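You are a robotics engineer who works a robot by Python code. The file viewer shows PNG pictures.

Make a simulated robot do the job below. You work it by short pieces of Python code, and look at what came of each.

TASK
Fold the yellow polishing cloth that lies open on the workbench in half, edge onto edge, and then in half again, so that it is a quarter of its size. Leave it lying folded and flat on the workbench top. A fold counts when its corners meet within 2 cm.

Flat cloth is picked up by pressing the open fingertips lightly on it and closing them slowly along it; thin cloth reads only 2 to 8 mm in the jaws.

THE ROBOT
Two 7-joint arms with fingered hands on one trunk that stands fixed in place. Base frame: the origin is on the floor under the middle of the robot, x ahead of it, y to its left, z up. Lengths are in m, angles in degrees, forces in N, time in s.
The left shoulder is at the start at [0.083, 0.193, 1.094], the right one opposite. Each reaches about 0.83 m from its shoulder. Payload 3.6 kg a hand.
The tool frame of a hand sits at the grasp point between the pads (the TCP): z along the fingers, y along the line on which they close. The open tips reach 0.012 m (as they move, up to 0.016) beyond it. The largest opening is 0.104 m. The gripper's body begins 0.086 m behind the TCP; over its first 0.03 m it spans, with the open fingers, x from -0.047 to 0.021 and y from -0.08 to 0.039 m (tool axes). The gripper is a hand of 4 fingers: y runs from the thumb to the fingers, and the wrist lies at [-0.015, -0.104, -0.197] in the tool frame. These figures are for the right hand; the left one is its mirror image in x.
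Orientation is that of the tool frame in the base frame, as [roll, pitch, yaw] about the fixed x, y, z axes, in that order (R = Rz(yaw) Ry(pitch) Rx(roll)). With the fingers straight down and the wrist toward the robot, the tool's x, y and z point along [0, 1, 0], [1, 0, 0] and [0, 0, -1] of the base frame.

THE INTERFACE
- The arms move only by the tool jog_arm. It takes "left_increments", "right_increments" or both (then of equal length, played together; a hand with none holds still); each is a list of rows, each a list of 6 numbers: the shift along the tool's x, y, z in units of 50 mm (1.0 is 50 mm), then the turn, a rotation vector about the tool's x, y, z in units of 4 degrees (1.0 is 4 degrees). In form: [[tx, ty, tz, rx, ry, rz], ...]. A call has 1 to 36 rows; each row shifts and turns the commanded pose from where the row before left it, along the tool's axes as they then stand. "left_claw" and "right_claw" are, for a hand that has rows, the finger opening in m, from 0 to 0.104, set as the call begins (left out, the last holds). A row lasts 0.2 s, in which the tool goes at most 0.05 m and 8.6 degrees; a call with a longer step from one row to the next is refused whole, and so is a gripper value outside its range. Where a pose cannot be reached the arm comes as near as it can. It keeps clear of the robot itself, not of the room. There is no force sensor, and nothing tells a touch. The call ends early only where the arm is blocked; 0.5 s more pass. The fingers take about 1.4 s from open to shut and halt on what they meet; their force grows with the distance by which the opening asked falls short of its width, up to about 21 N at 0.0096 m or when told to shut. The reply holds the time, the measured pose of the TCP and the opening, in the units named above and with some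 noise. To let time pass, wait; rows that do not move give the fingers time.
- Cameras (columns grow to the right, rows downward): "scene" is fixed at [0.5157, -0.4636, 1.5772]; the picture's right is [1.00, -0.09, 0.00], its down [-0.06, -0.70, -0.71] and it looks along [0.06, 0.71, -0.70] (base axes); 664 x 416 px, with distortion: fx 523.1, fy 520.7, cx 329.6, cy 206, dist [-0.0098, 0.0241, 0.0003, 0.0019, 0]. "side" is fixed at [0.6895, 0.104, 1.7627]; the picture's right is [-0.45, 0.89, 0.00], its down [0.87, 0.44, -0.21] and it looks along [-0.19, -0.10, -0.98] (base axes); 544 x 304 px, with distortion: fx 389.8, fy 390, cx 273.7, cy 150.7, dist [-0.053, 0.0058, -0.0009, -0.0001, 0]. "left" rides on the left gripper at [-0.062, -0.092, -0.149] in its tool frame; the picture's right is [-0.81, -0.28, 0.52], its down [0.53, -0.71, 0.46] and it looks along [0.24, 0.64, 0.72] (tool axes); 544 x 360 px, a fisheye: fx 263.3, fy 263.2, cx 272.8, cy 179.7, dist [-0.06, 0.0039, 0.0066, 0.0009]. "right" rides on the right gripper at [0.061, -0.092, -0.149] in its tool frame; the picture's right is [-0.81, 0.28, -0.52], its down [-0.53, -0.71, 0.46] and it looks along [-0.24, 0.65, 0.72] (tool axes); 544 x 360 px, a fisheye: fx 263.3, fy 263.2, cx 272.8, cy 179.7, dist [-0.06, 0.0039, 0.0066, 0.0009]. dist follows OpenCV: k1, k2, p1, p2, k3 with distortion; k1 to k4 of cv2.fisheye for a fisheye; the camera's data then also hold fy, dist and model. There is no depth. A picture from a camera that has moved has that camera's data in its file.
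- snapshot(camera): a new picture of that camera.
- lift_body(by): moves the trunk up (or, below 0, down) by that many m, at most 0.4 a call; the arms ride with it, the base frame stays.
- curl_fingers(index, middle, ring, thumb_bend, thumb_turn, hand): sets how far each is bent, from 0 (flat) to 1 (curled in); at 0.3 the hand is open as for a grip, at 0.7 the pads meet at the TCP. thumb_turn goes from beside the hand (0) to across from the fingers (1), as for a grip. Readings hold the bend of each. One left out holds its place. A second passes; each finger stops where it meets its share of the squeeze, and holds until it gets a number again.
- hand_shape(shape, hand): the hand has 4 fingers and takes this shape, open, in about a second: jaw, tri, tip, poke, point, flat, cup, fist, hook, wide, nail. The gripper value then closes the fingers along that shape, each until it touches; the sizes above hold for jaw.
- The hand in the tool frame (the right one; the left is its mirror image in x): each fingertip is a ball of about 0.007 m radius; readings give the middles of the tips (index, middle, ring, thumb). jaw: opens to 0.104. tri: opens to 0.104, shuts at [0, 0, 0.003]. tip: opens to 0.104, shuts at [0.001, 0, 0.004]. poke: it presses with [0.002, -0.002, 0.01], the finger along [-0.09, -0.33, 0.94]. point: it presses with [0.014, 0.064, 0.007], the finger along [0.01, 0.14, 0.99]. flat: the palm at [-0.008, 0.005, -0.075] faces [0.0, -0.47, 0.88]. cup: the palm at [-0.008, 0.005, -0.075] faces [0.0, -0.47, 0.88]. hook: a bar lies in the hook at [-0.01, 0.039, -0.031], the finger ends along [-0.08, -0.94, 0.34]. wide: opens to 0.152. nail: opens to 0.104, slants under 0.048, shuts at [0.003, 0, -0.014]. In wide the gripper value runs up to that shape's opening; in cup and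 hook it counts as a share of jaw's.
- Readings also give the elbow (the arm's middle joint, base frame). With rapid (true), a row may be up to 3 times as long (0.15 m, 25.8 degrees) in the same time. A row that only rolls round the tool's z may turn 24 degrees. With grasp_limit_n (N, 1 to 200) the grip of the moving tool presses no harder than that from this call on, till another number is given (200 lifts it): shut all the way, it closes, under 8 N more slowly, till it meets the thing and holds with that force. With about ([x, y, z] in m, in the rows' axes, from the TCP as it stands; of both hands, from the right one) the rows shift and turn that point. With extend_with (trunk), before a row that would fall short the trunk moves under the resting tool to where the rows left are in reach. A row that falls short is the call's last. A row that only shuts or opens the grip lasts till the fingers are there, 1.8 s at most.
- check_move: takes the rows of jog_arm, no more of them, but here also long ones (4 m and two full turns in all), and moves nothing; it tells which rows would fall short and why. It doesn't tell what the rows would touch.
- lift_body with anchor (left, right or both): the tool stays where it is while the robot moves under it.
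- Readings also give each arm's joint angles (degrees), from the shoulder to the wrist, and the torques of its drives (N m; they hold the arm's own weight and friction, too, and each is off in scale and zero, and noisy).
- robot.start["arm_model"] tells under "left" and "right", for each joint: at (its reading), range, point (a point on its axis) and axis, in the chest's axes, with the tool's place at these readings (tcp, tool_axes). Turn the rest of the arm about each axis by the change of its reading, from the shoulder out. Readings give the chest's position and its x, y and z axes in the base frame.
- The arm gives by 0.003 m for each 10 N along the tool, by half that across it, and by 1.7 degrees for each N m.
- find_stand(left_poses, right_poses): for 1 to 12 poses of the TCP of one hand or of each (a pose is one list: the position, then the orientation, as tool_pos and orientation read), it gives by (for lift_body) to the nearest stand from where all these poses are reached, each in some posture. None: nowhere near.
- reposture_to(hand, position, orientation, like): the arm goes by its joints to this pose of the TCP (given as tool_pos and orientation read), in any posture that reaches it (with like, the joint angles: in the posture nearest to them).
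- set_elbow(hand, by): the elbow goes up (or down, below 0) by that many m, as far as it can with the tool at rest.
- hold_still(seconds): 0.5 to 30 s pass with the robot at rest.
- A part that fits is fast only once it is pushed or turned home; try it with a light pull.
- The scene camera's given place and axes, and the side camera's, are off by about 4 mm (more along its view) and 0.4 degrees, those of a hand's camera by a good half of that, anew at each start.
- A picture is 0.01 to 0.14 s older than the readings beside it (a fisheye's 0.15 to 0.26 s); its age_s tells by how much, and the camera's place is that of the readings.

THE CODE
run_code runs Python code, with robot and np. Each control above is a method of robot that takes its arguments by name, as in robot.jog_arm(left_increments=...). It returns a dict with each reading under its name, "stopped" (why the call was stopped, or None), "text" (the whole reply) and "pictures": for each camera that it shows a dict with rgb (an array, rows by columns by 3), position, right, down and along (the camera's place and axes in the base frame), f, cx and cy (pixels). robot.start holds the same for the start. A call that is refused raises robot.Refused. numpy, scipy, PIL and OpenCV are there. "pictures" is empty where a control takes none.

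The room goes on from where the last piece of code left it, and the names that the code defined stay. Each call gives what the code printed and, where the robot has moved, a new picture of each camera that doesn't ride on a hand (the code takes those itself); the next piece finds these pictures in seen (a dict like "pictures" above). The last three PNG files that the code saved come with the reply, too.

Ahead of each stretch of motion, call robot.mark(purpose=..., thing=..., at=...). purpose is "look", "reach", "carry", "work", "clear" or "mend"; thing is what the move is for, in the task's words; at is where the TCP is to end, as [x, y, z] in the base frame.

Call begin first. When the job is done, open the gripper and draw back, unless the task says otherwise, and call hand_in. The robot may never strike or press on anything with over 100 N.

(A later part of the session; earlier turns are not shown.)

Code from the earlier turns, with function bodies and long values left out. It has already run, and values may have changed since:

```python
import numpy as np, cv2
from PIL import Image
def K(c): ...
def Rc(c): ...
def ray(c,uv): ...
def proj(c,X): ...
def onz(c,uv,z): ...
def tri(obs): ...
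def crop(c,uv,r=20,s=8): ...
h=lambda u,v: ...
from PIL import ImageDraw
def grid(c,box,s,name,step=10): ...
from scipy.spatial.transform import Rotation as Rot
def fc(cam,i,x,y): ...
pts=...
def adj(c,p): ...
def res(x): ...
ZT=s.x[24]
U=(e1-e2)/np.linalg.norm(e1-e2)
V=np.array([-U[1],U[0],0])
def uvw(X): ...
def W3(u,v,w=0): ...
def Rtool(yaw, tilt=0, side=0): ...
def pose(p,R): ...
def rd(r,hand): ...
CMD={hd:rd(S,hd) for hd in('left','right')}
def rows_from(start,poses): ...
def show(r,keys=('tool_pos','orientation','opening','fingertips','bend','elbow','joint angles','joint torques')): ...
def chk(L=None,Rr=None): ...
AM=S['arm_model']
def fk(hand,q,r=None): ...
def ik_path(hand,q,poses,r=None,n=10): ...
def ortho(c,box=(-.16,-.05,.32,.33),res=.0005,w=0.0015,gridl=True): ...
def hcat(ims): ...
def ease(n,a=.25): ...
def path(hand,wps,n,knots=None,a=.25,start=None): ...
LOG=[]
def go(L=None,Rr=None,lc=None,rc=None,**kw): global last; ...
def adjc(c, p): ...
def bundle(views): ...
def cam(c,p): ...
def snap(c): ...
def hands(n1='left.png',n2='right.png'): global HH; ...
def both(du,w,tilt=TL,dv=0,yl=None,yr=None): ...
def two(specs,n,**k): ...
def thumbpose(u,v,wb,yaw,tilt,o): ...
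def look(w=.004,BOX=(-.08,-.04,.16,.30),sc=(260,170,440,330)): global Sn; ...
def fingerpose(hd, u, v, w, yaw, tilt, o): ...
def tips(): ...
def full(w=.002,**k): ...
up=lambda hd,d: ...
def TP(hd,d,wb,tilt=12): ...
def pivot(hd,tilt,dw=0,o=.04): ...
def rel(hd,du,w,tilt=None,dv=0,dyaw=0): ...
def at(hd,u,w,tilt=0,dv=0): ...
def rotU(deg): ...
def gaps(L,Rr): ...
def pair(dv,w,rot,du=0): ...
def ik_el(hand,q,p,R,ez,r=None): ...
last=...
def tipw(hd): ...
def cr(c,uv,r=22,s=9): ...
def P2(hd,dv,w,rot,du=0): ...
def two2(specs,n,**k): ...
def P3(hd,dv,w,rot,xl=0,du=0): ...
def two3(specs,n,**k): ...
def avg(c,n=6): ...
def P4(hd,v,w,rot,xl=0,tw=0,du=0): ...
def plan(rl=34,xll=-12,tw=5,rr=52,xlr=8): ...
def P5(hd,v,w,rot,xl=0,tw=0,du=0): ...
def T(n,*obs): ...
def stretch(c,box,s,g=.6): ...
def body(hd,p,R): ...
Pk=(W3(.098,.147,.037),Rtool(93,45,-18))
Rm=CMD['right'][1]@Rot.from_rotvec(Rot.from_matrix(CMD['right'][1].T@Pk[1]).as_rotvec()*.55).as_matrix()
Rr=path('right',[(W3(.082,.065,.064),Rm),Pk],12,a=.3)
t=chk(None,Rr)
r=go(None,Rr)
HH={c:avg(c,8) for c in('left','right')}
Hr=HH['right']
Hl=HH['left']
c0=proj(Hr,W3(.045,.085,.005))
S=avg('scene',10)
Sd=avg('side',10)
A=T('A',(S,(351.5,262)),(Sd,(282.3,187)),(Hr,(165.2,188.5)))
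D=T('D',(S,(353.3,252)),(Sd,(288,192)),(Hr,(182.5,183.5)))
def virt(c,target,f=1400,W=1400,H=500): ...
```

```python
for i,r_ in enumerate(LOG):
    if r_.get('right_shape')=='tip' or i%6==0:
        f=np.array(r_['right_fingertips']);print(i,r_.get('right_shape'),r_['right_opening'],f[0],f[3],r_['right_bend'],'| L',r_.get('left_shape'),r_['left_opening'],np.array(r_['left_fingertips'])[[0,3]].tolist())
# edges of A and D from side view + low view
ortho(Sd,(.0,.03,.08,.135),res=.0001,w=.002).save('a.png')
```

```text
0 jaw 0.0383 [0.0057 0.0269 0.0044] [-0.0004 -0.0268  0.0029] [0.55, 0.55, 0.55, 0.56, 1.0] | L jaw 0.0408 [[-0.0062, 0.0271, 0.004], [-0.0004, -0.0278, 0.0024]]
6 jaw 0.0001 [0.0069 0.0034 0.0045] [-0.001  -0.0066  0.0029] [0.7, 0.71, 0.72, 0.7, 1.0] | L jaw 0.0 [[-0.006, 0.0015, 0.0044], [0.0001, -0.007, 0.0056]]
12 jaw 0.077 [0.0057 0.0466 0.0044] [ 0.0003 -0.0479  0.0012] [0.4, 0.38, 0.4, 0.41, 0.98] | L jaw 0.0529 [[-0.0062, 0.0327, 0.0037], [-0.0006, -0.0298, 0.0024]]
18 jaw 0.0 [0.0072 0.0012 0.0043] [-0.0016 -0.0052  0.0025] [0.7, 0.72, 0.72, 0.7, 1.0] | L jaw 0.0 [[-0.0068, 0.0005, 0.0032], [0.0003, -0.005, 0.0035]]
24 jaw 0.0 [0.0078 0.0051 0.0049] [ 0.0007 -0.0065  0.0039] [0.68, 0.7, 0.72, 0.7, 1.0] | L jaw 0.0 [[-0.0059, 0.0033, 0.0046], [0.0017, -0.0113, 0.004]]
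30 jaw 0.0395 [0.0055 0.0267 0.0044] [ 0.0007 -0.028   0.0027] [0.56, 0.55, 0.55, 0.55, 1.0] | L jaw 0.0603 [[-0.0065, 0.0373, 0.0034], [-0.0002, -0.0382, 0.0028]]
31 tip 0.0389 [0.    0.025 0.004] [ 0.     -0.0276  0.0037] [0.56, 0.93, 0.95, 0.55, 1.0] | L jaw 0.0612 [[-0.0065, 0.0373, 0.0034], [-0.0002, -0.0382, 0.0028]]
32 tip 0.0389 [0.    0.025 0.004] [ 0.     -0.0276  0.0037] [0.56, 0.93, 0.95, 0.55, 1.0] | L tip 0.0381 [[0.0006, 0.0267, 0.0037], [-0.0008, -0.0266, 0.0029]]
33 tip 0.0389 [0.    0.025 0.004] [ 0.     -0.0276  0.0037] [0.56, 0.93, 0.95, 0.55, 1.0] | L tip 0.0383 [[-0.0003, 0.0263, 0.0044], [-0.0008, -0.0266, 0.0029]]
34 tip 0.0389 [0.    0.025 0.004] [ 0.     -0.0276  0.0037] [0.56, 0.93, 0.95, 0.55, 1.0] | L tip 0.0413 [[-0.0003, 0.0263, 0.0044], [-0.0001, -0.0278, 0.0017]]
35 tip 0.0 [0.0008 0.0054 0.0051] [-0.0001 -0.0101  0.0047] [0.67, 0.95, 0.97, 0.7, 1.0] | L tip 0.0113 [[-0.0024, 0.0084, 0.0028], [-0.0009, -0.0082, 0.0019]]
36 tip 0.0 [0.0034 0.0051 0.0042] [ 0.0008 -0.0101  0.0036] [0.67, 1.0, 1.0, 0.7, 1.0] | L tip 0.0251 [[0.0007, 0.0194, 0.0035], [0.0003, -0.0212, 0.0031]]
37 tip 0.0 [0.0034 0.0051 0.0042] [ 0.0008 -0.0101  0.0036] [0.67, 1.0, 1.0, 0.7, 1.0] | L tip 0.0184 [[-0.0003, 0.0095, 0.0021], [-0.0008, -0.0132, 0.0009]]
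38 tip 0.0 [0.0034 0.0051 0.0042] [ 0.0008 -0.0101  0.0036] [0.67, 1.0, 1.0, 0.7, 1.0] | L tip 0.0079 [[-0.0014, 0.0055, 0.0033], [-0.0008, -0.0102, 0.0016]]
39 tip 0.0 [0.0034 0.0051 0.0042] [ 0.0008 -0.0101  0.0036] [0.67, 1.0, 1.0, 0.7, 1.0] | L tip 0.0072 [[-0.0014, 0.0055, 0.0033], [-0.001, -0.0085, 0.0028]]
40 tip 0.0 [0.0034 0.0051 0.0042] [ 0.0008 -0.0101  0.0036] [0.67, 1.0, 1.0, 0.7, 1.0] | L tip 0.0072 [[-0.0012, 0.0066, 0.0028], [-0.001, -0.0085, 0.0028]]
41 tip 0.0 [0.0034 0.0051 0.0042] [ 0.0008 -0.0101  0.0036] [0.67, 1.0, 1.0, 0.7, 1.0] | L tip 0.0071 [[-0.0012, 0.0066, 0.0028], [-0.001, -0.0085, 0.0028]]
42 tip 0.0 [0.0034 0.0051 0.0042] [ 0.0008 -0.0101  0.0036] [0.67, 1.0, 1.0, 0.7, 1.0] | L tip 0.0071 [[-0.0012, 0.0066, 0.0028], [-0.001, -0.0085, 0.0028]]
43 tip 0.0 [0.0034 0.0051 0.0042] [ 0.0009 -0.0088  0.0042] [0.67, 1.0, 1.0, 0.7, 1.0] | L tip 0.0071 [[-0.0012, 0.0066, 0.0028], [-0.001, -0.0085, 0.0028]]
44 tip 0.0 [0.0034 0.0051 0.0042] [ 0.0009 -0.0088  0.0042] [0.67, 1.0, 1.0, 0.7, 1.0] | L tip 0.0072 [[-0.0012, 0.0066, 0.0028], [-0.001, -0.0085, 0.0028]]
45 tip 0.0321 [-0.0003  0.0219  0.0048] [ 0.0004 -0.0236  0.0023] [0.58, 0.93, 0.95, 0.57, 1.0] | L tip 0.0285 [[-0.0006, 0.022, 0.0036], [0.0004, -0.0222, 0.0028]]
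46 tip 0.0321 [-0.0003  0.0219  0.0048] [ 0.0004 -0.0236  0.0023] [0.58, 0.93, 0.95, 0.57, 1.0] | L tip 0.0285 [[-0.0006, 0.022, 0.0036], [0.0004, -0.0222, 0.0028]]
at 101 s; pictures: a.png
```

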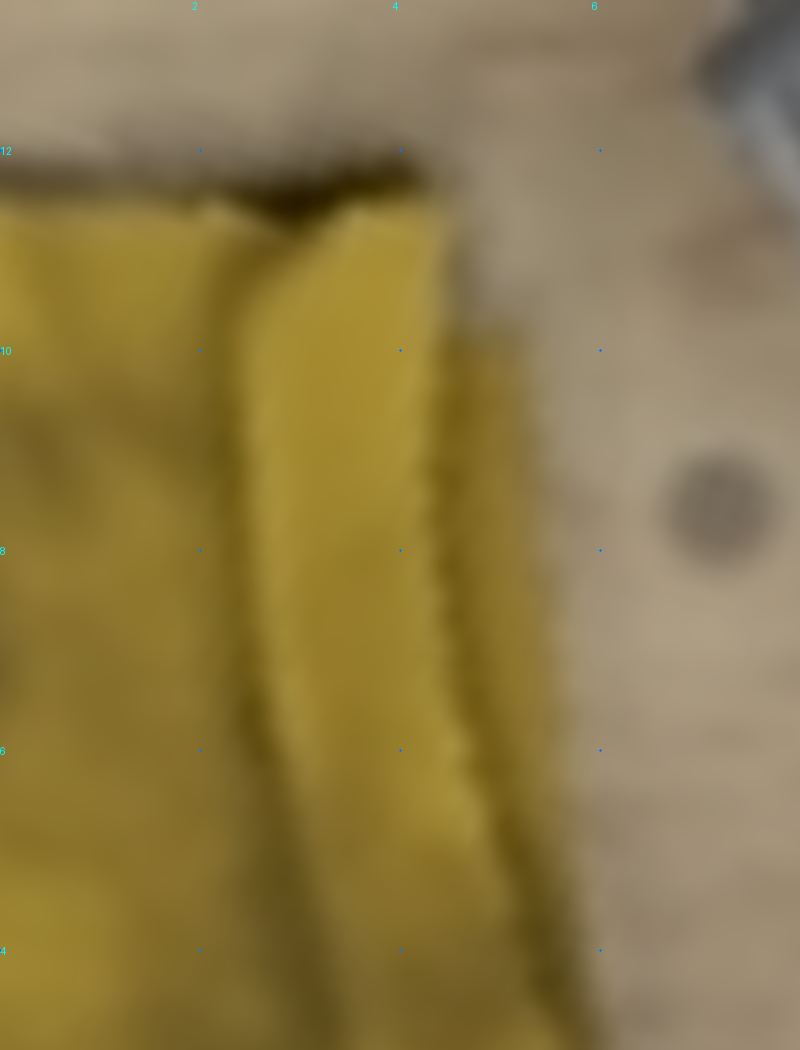

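```python
Rq=Rtool(63,0,10)
TH=np.array([0,-.0275,.003]);IX=np.array([0,.026,.004])
def tp(u,v,w,R=None):
    R=Rq if R is None else R
    return W3(u,v,w)-R@TH,R
Ph=tp(.0535,.0755,.017)
print(uvw(Ph[0]+Rq@IX),body('right',*Ph))
Rm=CMD['right'][1]@Rot.from_rotvec(Rot.from_matrix(CMD['right'][1].T@Rq).as_rotvec()*.7).as_matrix()
Rr=path('right',[(W3(.062,.113,.038),Rm),Ph],11,a=.3)
t=chk(None,Rr);print(t)
print(gaps([CMD['left']]*len(Rr),Rr).min(0),max(np.linalg.norm(x[3:])*4 for x in rows_from(CMD['right'],Rr)))
print([uvw(p+R@TH).round(3).tolist() for p,R in Rr])
assert t.startswith('every')
robot.mark(purpose='mend',thing='bottom corner of the yellow polishing cloth',at=Ph[0].tolist())
r=go(None,Rr,rc=.04)
show(r,keys=('opening','fingertips'));tips()
HH={c:avg(c,4) for c in('left','right')};Hr=HH['right'];Hl=HH['left']
def mk(c,X,r=45,s=8,pts=()):
    c0=proj(c,X);x0,y0=int(c0[0])-r,int(c0[1])-r
    im=Image.fromarray(c['rgb']).crop((x0,y0,x0+2*r,y0+2*r)).resize((2*r*s,2*r*s),Image.BICUBIC);d=ImageDraw.Draw(im)
    for P_,col in pts:
        q=(proj(c,P_)-[x0,y0]+.5)*s;d.ellipse((q[0]-3,q[1]-3,q[0]+3,q[1]+3),fill=col)
    return im
def tipsX(hd='right'):
    p,R=rd(last,hd);f=np.array(last[hd+'_fingertips'])@R.T+p;return f[0],f[3]
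ix,th=tipsX()
pts=[(ix,'red'),(th,'red'),(W3(.0505,.075,0),'cyan'),(W3(.034,.1255,-.002),'cyan'),(W3(*A),'blue'),(W3(*D),'blue')]
S=avg('scene',4)
hcat([mk(Hr,W3(.045,.095,.005),45,8,pts),mk(Hl,W3(.045,.095,.005),36,10,pts),mk(S,W3(.045,.095,.005),30,12,pts)]).save('a.png')
```

```text
[0.0367 0.1263 0.016 ] {'cam': [0.042, 0.004, 0.177], 'wrist': [0.124, 0.018, 0.211], 'thumb': [0.052, 0.081, 0.017], 'knuckle': [0.062, 0.065, 0.063], 'index': [0.035, 0.122, 0.017]}
right hand would fall short: row 10, 11 (row 10: joint 3, 5 at its end (1 is at the shoulder); short by 0.004 m and 4.0 degrees; another posture of the arm reaches the last pose; with extend_with the robot looks for a place from which the rows are in reach)
right fingertips at the last pose, as now bent (base frame): [[0.595, 0.105, 0.921], [0.599, 0.073, 0.969], [0.613, 0.063, 0.974], [0.575, 0.065, 0.921]]
[0.1695 0.2317 0.2337 0.2987] 8.697892564779641
[[0.114, 0.138, 0.017], [0.11, 0.132, 0.018], [0.103, 0.123, 0.019], [0.095, 0.112, 0.021], [0.087, 0.103, 0.024], [0.079, 0.095, 0.026], [0.071, 0.088, 0.028], [0.064, 0.082, 0.026], [0.058, 0.078, 0.021], [0.055, 0.076, 0.018], [0.053, 0.076, 0.017]]
Traceback (most recent call last):
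  File "code80", line 13, in <module>
    assert t.startswith('every')
           ~~~~~~~~~~~~^^^^^^^^^
AssertionError
at 101 s; pictures: scene, side
```

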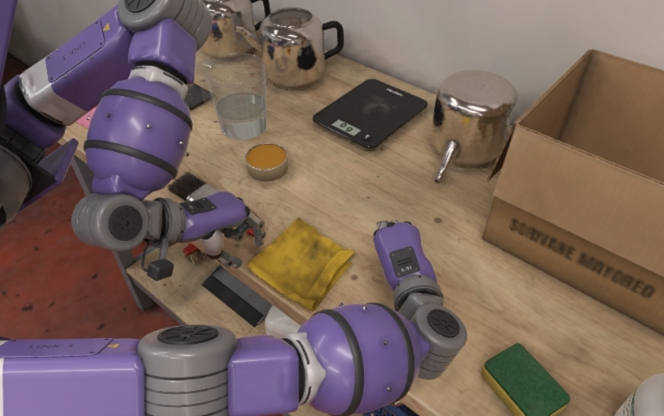

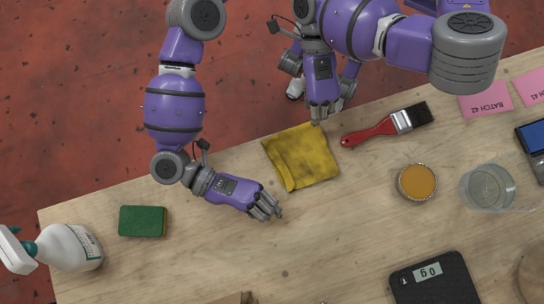

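```python
def apath(Rq,n=13,mid=(.062,.113,.040),fr=.7):
    Ph=tp(.0535,.0755,.017,Rq)
    Rm=CMD['right'][1]@Rot.from_rotvec(Rot.from_matrix(CMD['right'][1].T@Rq).as_rotvec()*fr).as_matrix()
    return path('right',[(W3(*mid),Rm),Ph],n,a=.3)
for yaw,side in[(63,0),(63,10),(63,18),(63,25),(58,15)]:
    Rr=apath(Rtool(yaw,0,side))
    dn=[(Rr[-1][0]-np.array([0,0,.013]),Rr[-1][1])]
    print(yaw,side,chk(None,Rr+dn).split('\n')[0])
    o=ik_path('right',last['right_joint angles'],Rr,last,n=2);print(o[6][0].round(),o[-1][0].round(),uvw(o[-1][1]).round(3),round(o[-1][3],4))
print([(i,r_['right_joint angles']) for i,r_ in enumerate(LOG) if i in(31,33,35,38,40,42)])
print(AM['right']['range'])
```

```text
63 0 right hand would fall short: row 11 (row 11: joint 3, 5 at its end (1 is at the shoulder); short by 0.005 m and 4.0 degrees; another posture of the arm reaches the last pose; with extend_with the robot looks for a place from which the rows are in reach)
[ 152.    7. -147.   77. -141.  -29. -103.] [ 157.    1. -147.   83. -164.  -19.  -65.] [ 0.071 -0.253  0.361] 0.0044
63 10 right hand would fall short: row 11 (row 11: joint 3, 5 at its end (1 is at the shoulder); short by 0.004 m and 3.0 degrees; another posture of the arm reaches the last pose; with extend_with the robot looks for a place from which the rows are in reach)
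[ 149.    6. -147.   70. -145.  -37.  -96.] [ 152.    1. -147.   73. -164.  -32.  -60.] [ 0.08  -0.245  0.339] 0.0032
63 18 right hand would fall short: row 12 (row 12: joint 3, 5 at its end (1 is at the shoulder); short by 0.003 m and 2.0 degrees; another posture of the arm reaches the last pose; with extend_with the robot looks for a place from which the rows are in reach)
[ 147.    6. -147.   65. -146.  -44.  -91.] [ 148.    1. -147.   64. -164.  -43.  -56.] [ 0.084 -0.235  0.317] 0.0018
63 25 every row is in reach
[ 144.    5. -147.   59. -147.  -49.  -87.] [ 143.   -1. -147.   54. -164.  -53.  -52.] [ 0.084 -0.225  0.293] 0.0002
58 15 right hand would fall short: row 12 (row 12: joint 3, 5 at its end (1 is at the shoulder); short by 0.003 m and 3.0 degrees; another posture of the arm reaches the last pose; with extend_with the robot looks for a place from which the rows are in reach)
[ 148.    7. -147.   70. -142.  -38.  -95.] [ 151.    2. -147.   71. -164.  -34.  -54.] [ 0.084 -0.245  0.332] 0.0024
[(31, [122.9, 12.2, -84.5, 69.2, -87.0, 55.3, -163.3]), (33, [118.5, 11.7, -86.6, 68.9, -89.9, 51.5, -163.5]), (35, [118.5, 11.8, -86.6, 69.0, -89.9, 51.5, -163.5]), (38, [118.5, 11.8, -86.6, 69.0, -90.0, 51.5, -163.5]), (40, [127.2, 7.2, -78.6, 60.5, -85.8, 54.7, -167.7]), (42, [99.8, 47.0, -79.8, 117.0, -134.3, 24.0, -136.1])]
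[[-66.0, 170.0], [-23.0, 147.0], [-147.0, 147.0], [2.0, 144.0], [-164.0, 164.0], [-115.0, 115.0], [-172.0, 172.0]]
at 101 s; pictures: scene, side
```

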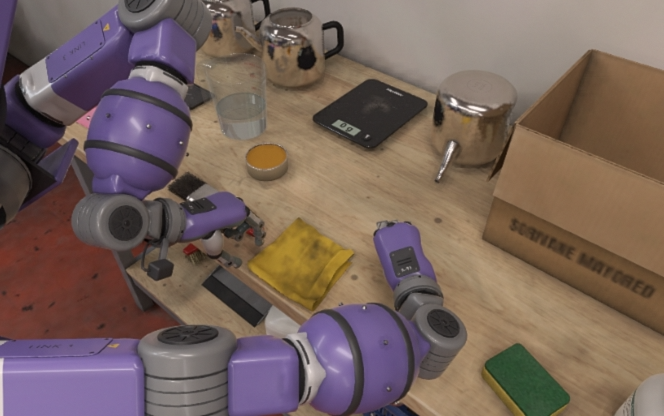

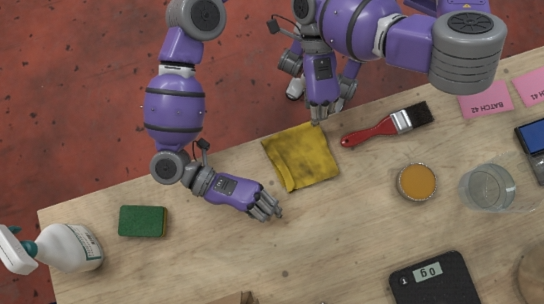

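```python
for yaw,side in[(63,28),(63,32),(63,36),(68,30)]:
    Rr=apath(Rtool(yaw,0,side),14)
    dn=[(Rr[-1][0]-np.array([0,0,.013]),Rr[-1][1])]
    print(yaw,side,chk(None,Rr+dn).split('\n')[0],max(np.linalg.norm(x[3:])*4 for x in rows_from(CMD['right'],Rr)))
    o=ik_path('right',last['right_joint angles'],Rr+dn,last,n=2);print(o[6][0].round(),o[-2][0].round(),o[-1][0].round(),uvw(o[-1][1]).round(3),round(o[-1][3],4))
```

```text
63 28 every row is in reach 7.669197847536465
[ 142.    5. -147.   57. -144.  -52.  -91.] [ 141.   -1. -147.   50. -163.  -57.  -51.] [ 139.   -1. -147.   50. -163.  -57.  -52.] [ 0.086 -0.219  0.273] 0.0
63 32 every row is in reach 7.8761513355368225
[ 141.    5. -147.   54. -144.  -55.  -89.] [ 138.   -2. -147.   45. -162.  -63.  -50.] [ 136.   -2. -147.   44. -162.  -62.  -50.] [ 0.085 -0.215  0.257] 0.0
63 36 every row is in reach 8.102057331624312
[ 139.    4. -147.   51. -145.  -58.  -87.] [ 134.   -3. -147.   38. -160.  -68.  -48.] [ 133.   -3. -147.   37. -161.  -68.  -49.] [ 0.083 -0.209  0.237] 0.0
68 30 every row is in reach 7.793071661229153
[ 140.    3. -147.   51. -147.  -58.  -88.] [ 136.   -4. -147.   40. -163.  -67.  -52.] [ 135.   -4. -147.   39. -164.  -66.  -53.] [ 0.078 -0.207  0.248] 0.0
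at 101 s; pictures: scene, side
```

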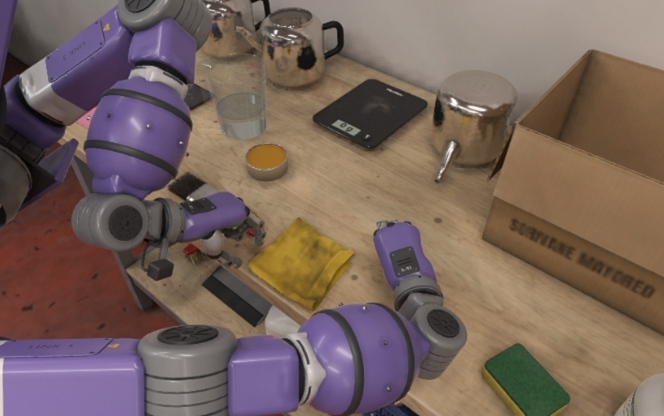

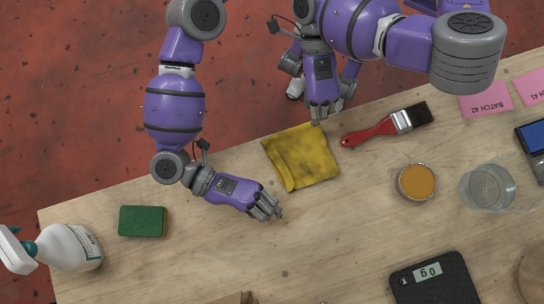

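```python
Rq=Rtool(63,0,32)
Rr=apath(Rq,14)
print([uvw(p+R@TH).round(3).tolist() for p,R in Rr][::2])
robot.mark(purpose='mend',thing='bottom corner of the yellow polishing cloth',at=Rr[-1][0].tolist())
r=go(None,Rr,rc=.04)
show(r,keys=('opening','fingertips','joint angles'));tips()
HH={c:avg(c,4) for c in('left','right')};Hr=HH['right'];Hl=HH['left']
def mk(c,X,r=45,s=8,pts=()):
    c0=proj(c,X);x0,y0=int(c0[0])-r,int(c0[1])-r
    im=Image.fromarray(c['rgb']).crop((x0,y0,x0+2*r,y0+2*r)).resize((2*r*s,2*r*s),Image.BICUBIC);d=ImageDraw.Draw(im)
    for P_,col in pts:
        q=(proj(c,P_)-[x0,y0]+.5)*s;d.ellipse((q[0]-3,q[1]-3,q[0]+3,q[1]+3),fill=col)
    return im
def tipsX(hd='right'):
    p,R=rd(last,hd);f=np.array(last[hd+'_fingertips'])@R.T+p;return f[0],f[3]
ix,th=tipsX()
pts=[(ix,'red'),(th,'red'),(W3(.0505,.075,0),'cyan'),(W3(.034,.1255,-.002),'cyan'),(W3(*A),'blue'),(W3(*D),'blue')]
Sd=avg('side',4)
hcat([mk(Hr,W3(.045,.095,.005),60,6,pts),mk(Hl,W3(.045,.095,.005),36,10,pts),mk(Sd,W3(.045,.095,.005),30,12,pts)]).save('a.png')
```

```text
[[0.114, 0.139, 0.017], [0.107, 0.129, 0.019], [0.094, 0.112, 0.022], [0.081, 0.098, 0.027], [0.069, 0.086, 0.03], [0.059, 0.079, 0.024], [0.054, 0.076, 0.018]]
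t 103.6 stopped None chest [0.0625, 0.0001, 1.1226]
  left opening 0.0285
  left fingertips [[-0.0006, 0.022, 0.0036], [0.0097, -0.0034, -0.0467], [0.0247, -0.0067, -0.0551], [0.0004, -0.0222, 0.0028]]
  left joint angles [153.9, 12.5, -112.8, 134.4, 76.1, -105.6, 155.6]
  left uvw [-0.0535 -0.0238  0.0652] err [ 0.0005 -0.0002  0.0022] [-0.028   0.3222  0.0496]
  right opening 0.0405
  right fingertips [[0.0002, 0.0267, 0.0047], [-0.0088, -0.0039, -0.0467], [-0.0257, -0.0071, -0.0548], [0.0006, -0.0278, 0.0032]]
  right joint angles [136.9, -2.0, -147.8, 43.5, -160.2, -62.8, -50.5]
  right uvw [0.0479 0.1036 0.0219] err [ 0.0021 -0.      0.0024] [ 0.5745 -0.1788 -0.0715]
left tips [[-0.0503, -0.0019, 0.0683], [-0.0685, -0.039, 0.108], [-0.0846, -0.0426, 0.1139], [-0.0557, -0.0441, 0.056]]
right tips [[0.0371, 0.1282, 0.0183], [0.0799, 0.1095, 0.0567], [0.0986, 0.1123, 0.0546], [0.0544, 0.0765, 0.0192]]
at 104 s; pictures: scene, side
```

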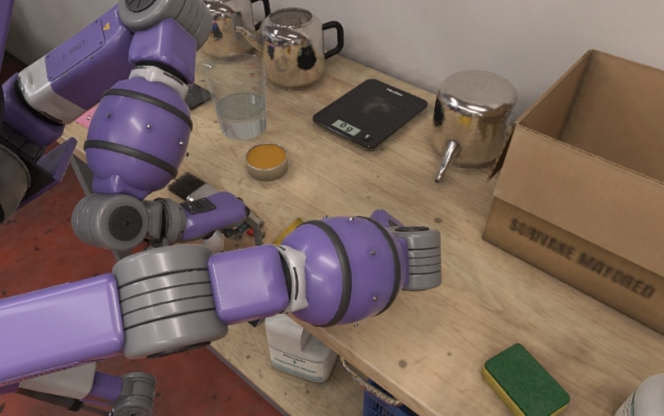

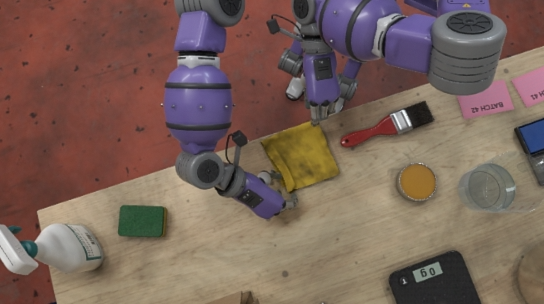

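View /workdir/runs/start0/a.png

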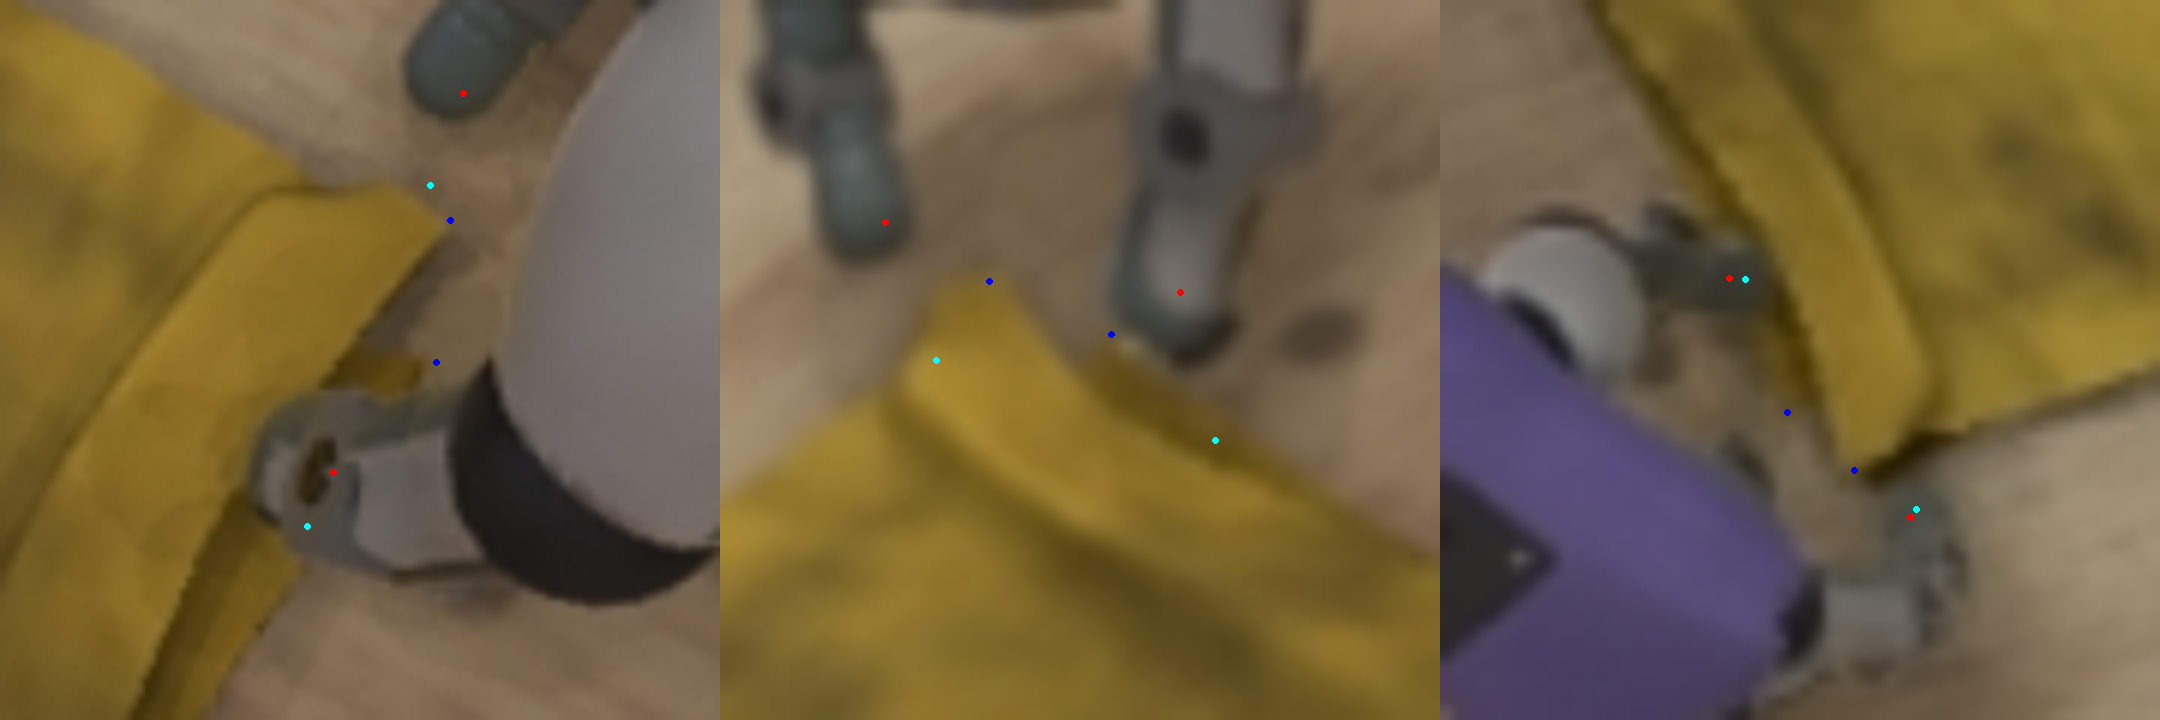

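```python
ix,th=tipsX();d=W3(.0505,.074,.0055)-th;print(d)
p0,R0=CMD['right']
dl=d.copy();dl[2]=0
Rr=path('right',[(p0+dl*.45+np.array([0,0,d[2]*.72]),R0),(p0+d,R0)],5,a=.3)
print(chk(None,Rr).split('\n')[0])
robot.mark(purpose='mend',thing='bottom corner of the yellow polishing cloth',at=Rr[-1][0].tolist())
r=go(None,Rr)
print(r['right_opening'],r['right_fingertips'],r['right_joint angles'],r['right_joint torques'],LOG[-2]['right_joint torques']);tips()
def look3(fn='e.png'):
    global Hr,Hl,Sd
    Hr=avg('right',4);Hl=avg('left',4);Sd=avg('side',6);ix,th=tipsX()
    pts=[(ix,'red'),(th,'red'),(W3(*A),'blue'),(W3(*D),'blue')]
    hcat([mk(Hr,W3(.045,.075,.005),90,4,pts),mk(Hl,W3(.045,.07,.005),60,6,pts),mk(Sd,W3(.02,.06,.005),45,8,pts)]).save(fn)
look3()
```

```text
[-0.0045  0.001  -0.0137]
every row is in reach
0.0404 [[0.0002, 0.0267, 0.0047], [-0.0088, -0.0039, -0.0467], [-0.0257, -0.0071, -0.0548], [0.0006, -0.0278, 0.0032]] [136.5, -1.8, -147.7, 45.5, -160.2, -60.7, -51.6] [17.15, 0.02, 2.49, -3.59, 0.31, -0.01, -0.14] [18.86, 0.46, 3.04, -5.3, 0.63, -0.09, -0.02]
left tips [[-0.0502, -0.002, 0.0683], [-0.0684, -0.0391, 0.108], [-0.0845, -0.0427, 0.1139], [-0.0557, -0.0441, 0.056]]
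right tips [[0.0326, 0.1266, 0.0066], [0.0754, 0.1079, 0.045], [0.0941, 0.1106, 0.0429], [0.0498, 0.0749, 0.0075]]
at 105 s; pictures: scene, side
```

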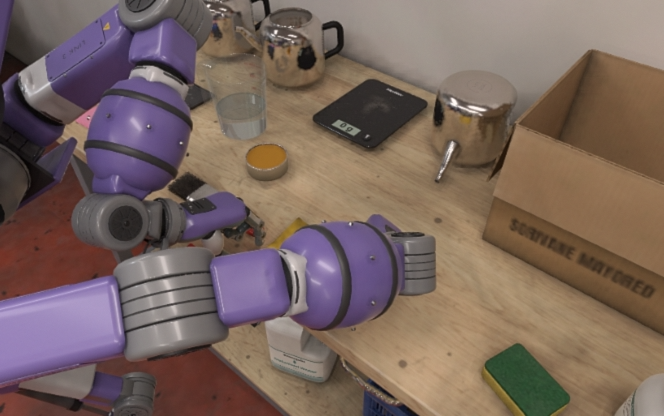

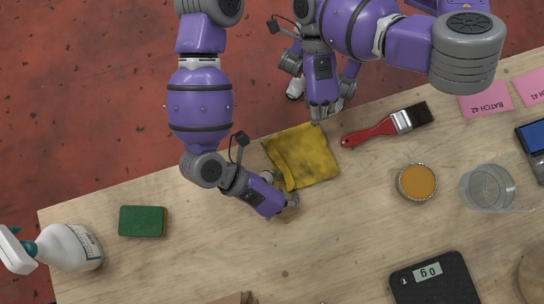

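View /workdir/runs/start0/e.png

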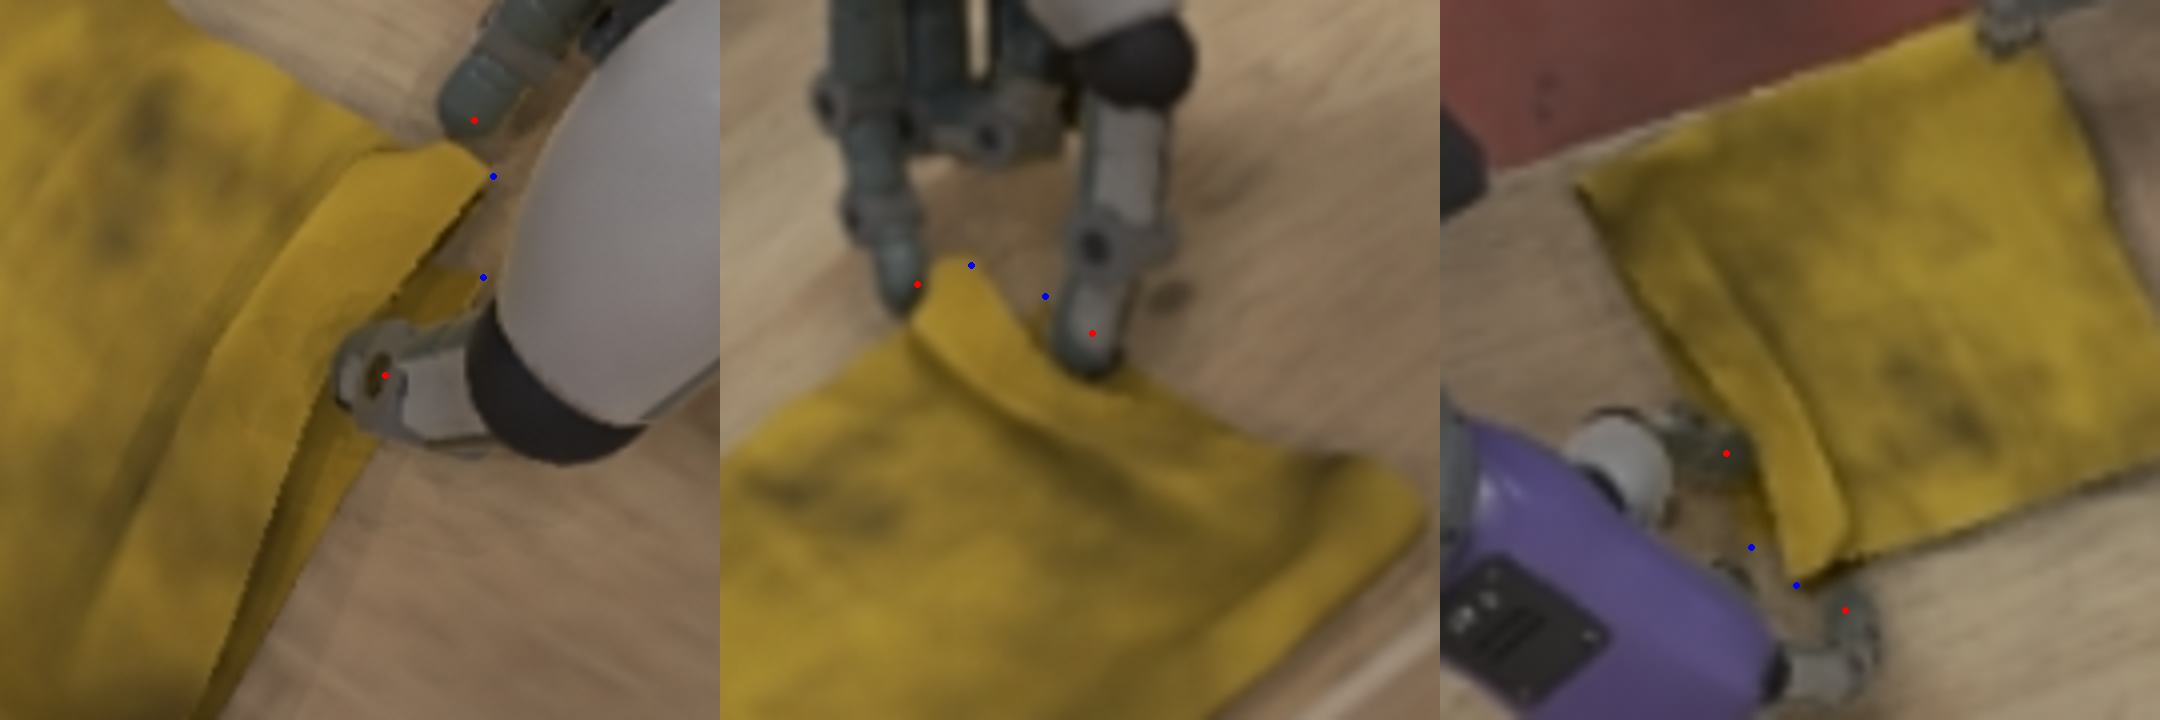

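```python
robot.mark(purpose='mend',thing='bottom corner of the yellow polishing cloth',at=CMD['right'][0].tolist())
r=go(None,[CMD['right']]*2,rc=.024)
print(r['right_opening'],r['right_fingertips'],r['right_joint torques']);tips()
Hr=avg('right',4);Hl=avg('left',4);Sd=avg('side',6);ix,th=tipsX()
pts=[(ix,'red'),(th,'red'),(W3(*A),'blue'),(W3(*D),'blue')]
mk(Hr,W3(.045,.075,.005),90,5,pts).save('a.png');mk(Hl,W3(.03,.06,.005),75,6,pts).save('b.png');ortho(Sd,(-.10,-.04,.09,.14),res=.0002,w=.005).save('c.png')
```

```text
0.0188 [[0.0008, 0.0115, 0.0028], [-0.0082, -0.0035, -0.0534], [-0.0247, -0.0081, -0.0618], [0.0011, -0.0138, 0.0016]] [18.32, 0.46, 2.71, -4.79, 0.34, -0.17, -0.05]
left tips [[-0.0503, -0.0019, 0.0684], [-0.0685, -0.039, 0.1081], [-0.0846, -0.0426, 0.114], [-0.0557, -0.0441, 0.0561]]
right tips [[0.0353, 0.1125, 0.0073], [0.0758, 0.1094, 0.0499], [0.0947, 0.1108, 0.0481], [0.0435, 0.0886, 0.0082]]
at 107 s; pictures: scene, side, a.png, b.png, c.png
```

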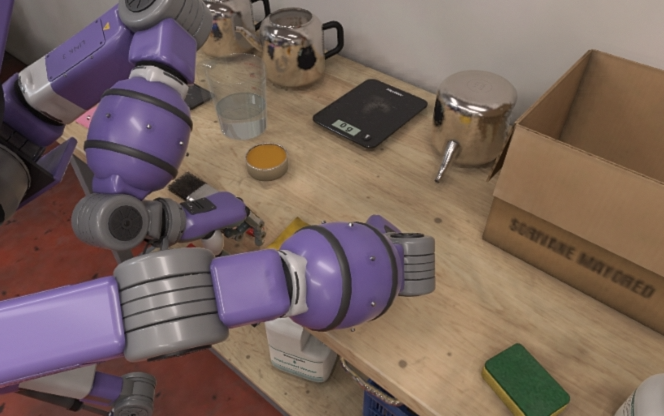

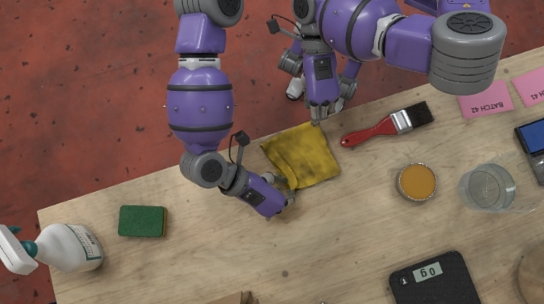

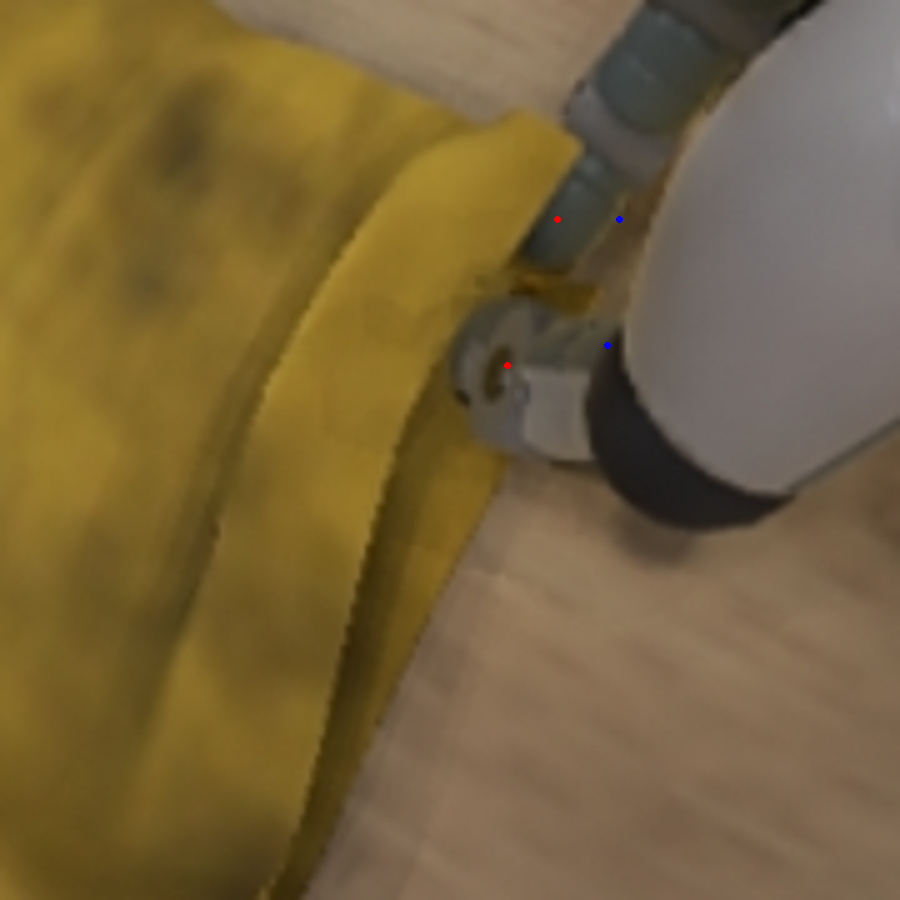

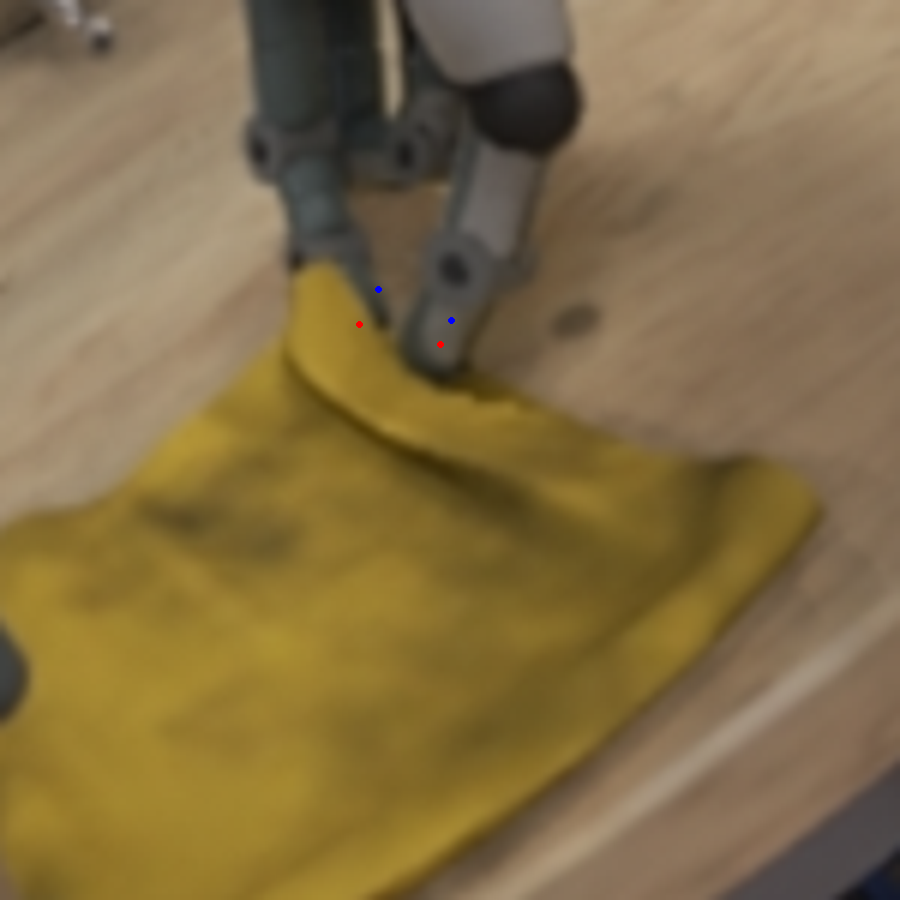

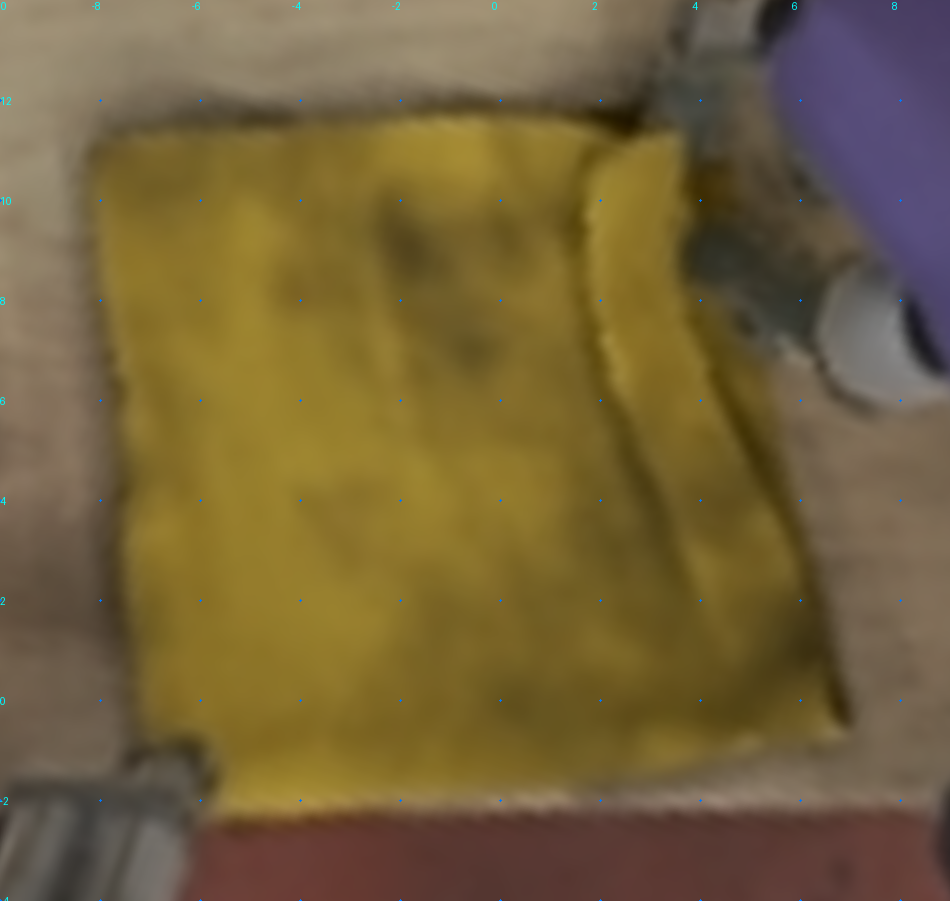

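```python
Hr=avg('right',12);Sd=avg('side',16);Hl=avg('left',8)
c0=proj(Hr,W3(.04,.105,.005));print(c0)
def gg(c,box,s,fn,g=.65):
    o=dict(c);o['rgb']=((c['rgb']/255.)**g*255).astype(np.uint8);grid(o,box,s,fn)
gg(Hr,(int(c0[0])-35,int(c0[1])-35,int(c0[0])+35,int(c0[1])+35),14,'a.png')
gg(Sd,(270,168,310,204),24,'b.png')
c0=proj(Hl,W3(.04,.105,.005))
gg(Hl,(int(c0[0])-30,int(c0[1])-25,int(c0[0])+30,int(c0[1])+30),16,'c.png')
```

```text
[270.5199 228.4618]
at 107 s; pictures: a.png, b.png, c.png
```

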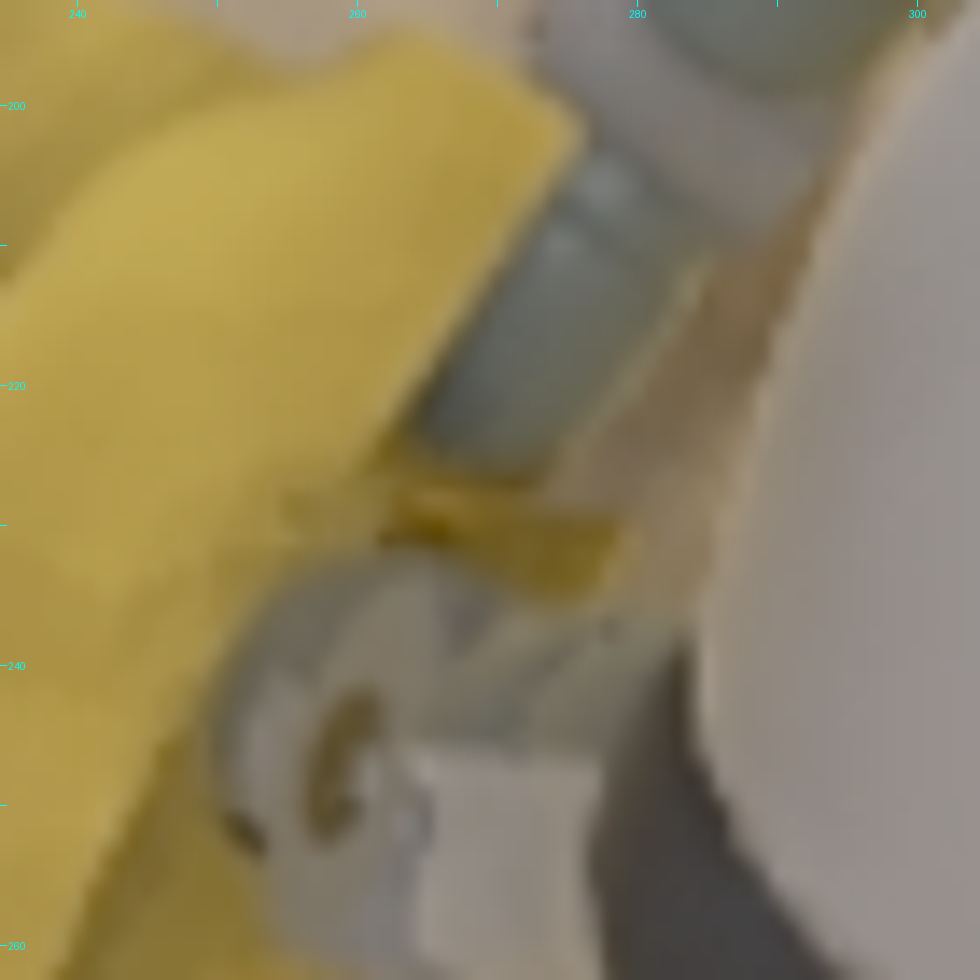

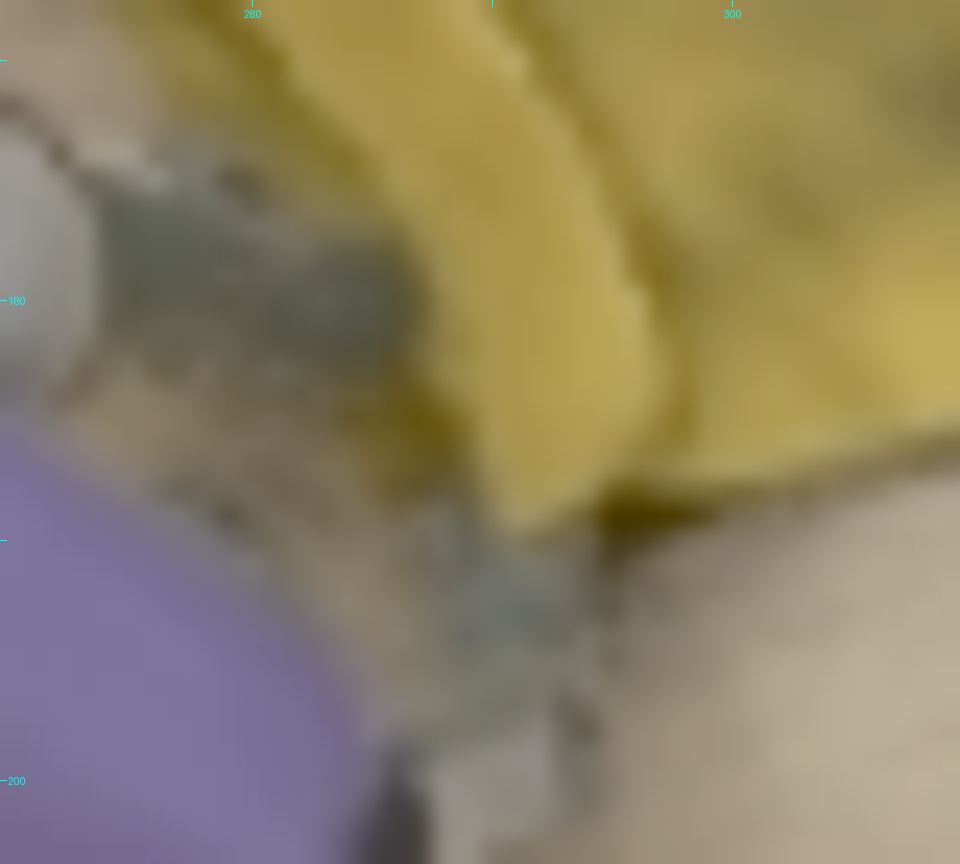

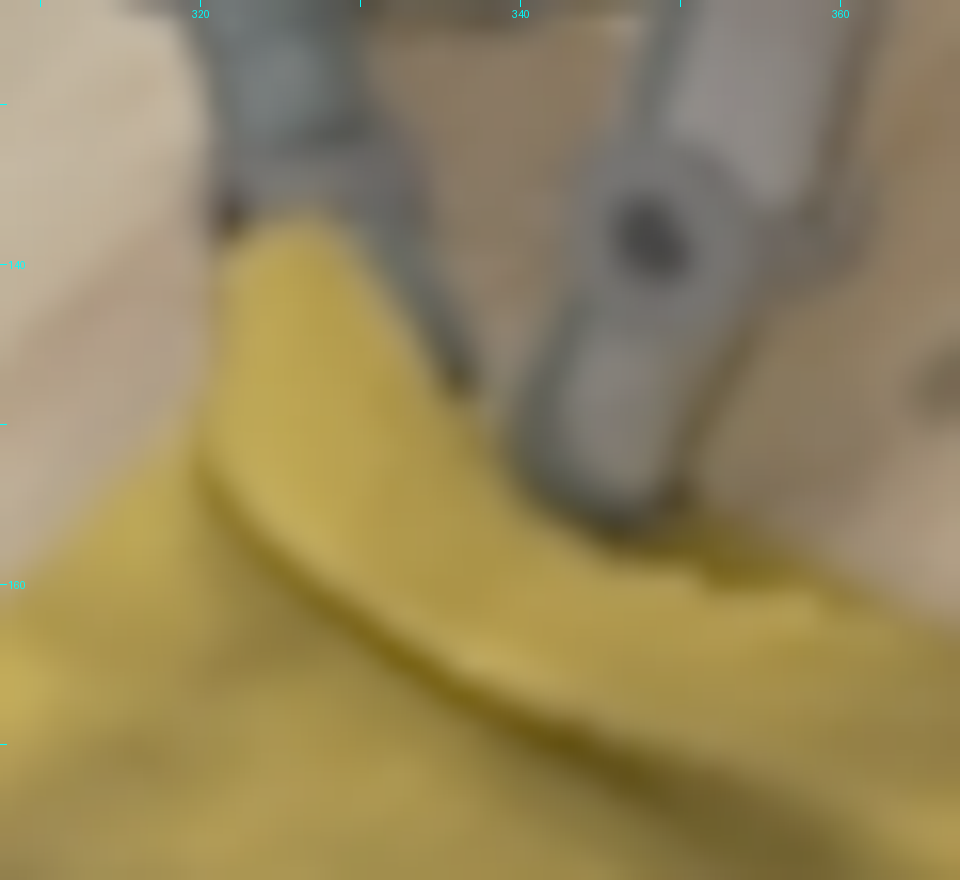

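```python
p0,R0=CMD['right']
Pk2=(W3(.098,.147,.037),Rtool(93,45,-18))
def sl(Ra,Rb,s): return Ra@Rot.from_rotvec(Rot.from_matrix(Ra.T@Rb).as_rotvec()*s).as_matrix()
dd=lambda u,v,w:U*u+V*v+np.array([0,0,w])
Rr=path('right',[(p0+dd(.003,.001,.005),R0),(p0+dd(.018,.006,.014),sl(R0,Pk2[1],.03)),(W3(.076,.122,.04),sl(R0,Pk2[1],.45)),Pk2],16,knots=[0,1.7,3.8,9,16],a=.15)
t=chk(None,Rr);print(t.split('\n')[0],max(np.linalg.norm(x[3:])*4 for x in rows_from(CMD['right'],Rr)))
print([uvw(p+R@np.array([0,-.021,.003])).round(3).tolist() for p,R in Rr])
```

```text
every row is in reach 8.082009775788768
[[0.048, 0.079, 0.004], [0.049, 0.08, 0.006], [0.053, 0.081, 0.01], [0.063, 0.084, 0.015], [0.069, 0.087, 0.019], [0.073, 0.092, 0.024], [0.077, 0.096, 0.027], [0.081, 0.102, 0.029], [0.086, 0.107, 0.029], [0.09, 0.113, 0.027], [0.094, 0.119, 0.026], [0.099, 0.125, 0.025], [0.103, 0.131, 0.024], [0.107, 0.137, 0.022], [0.11, 0.141, 0.021], [0.111, 0.142, 0.021]]
at 107 s; pictures: scene, side
```

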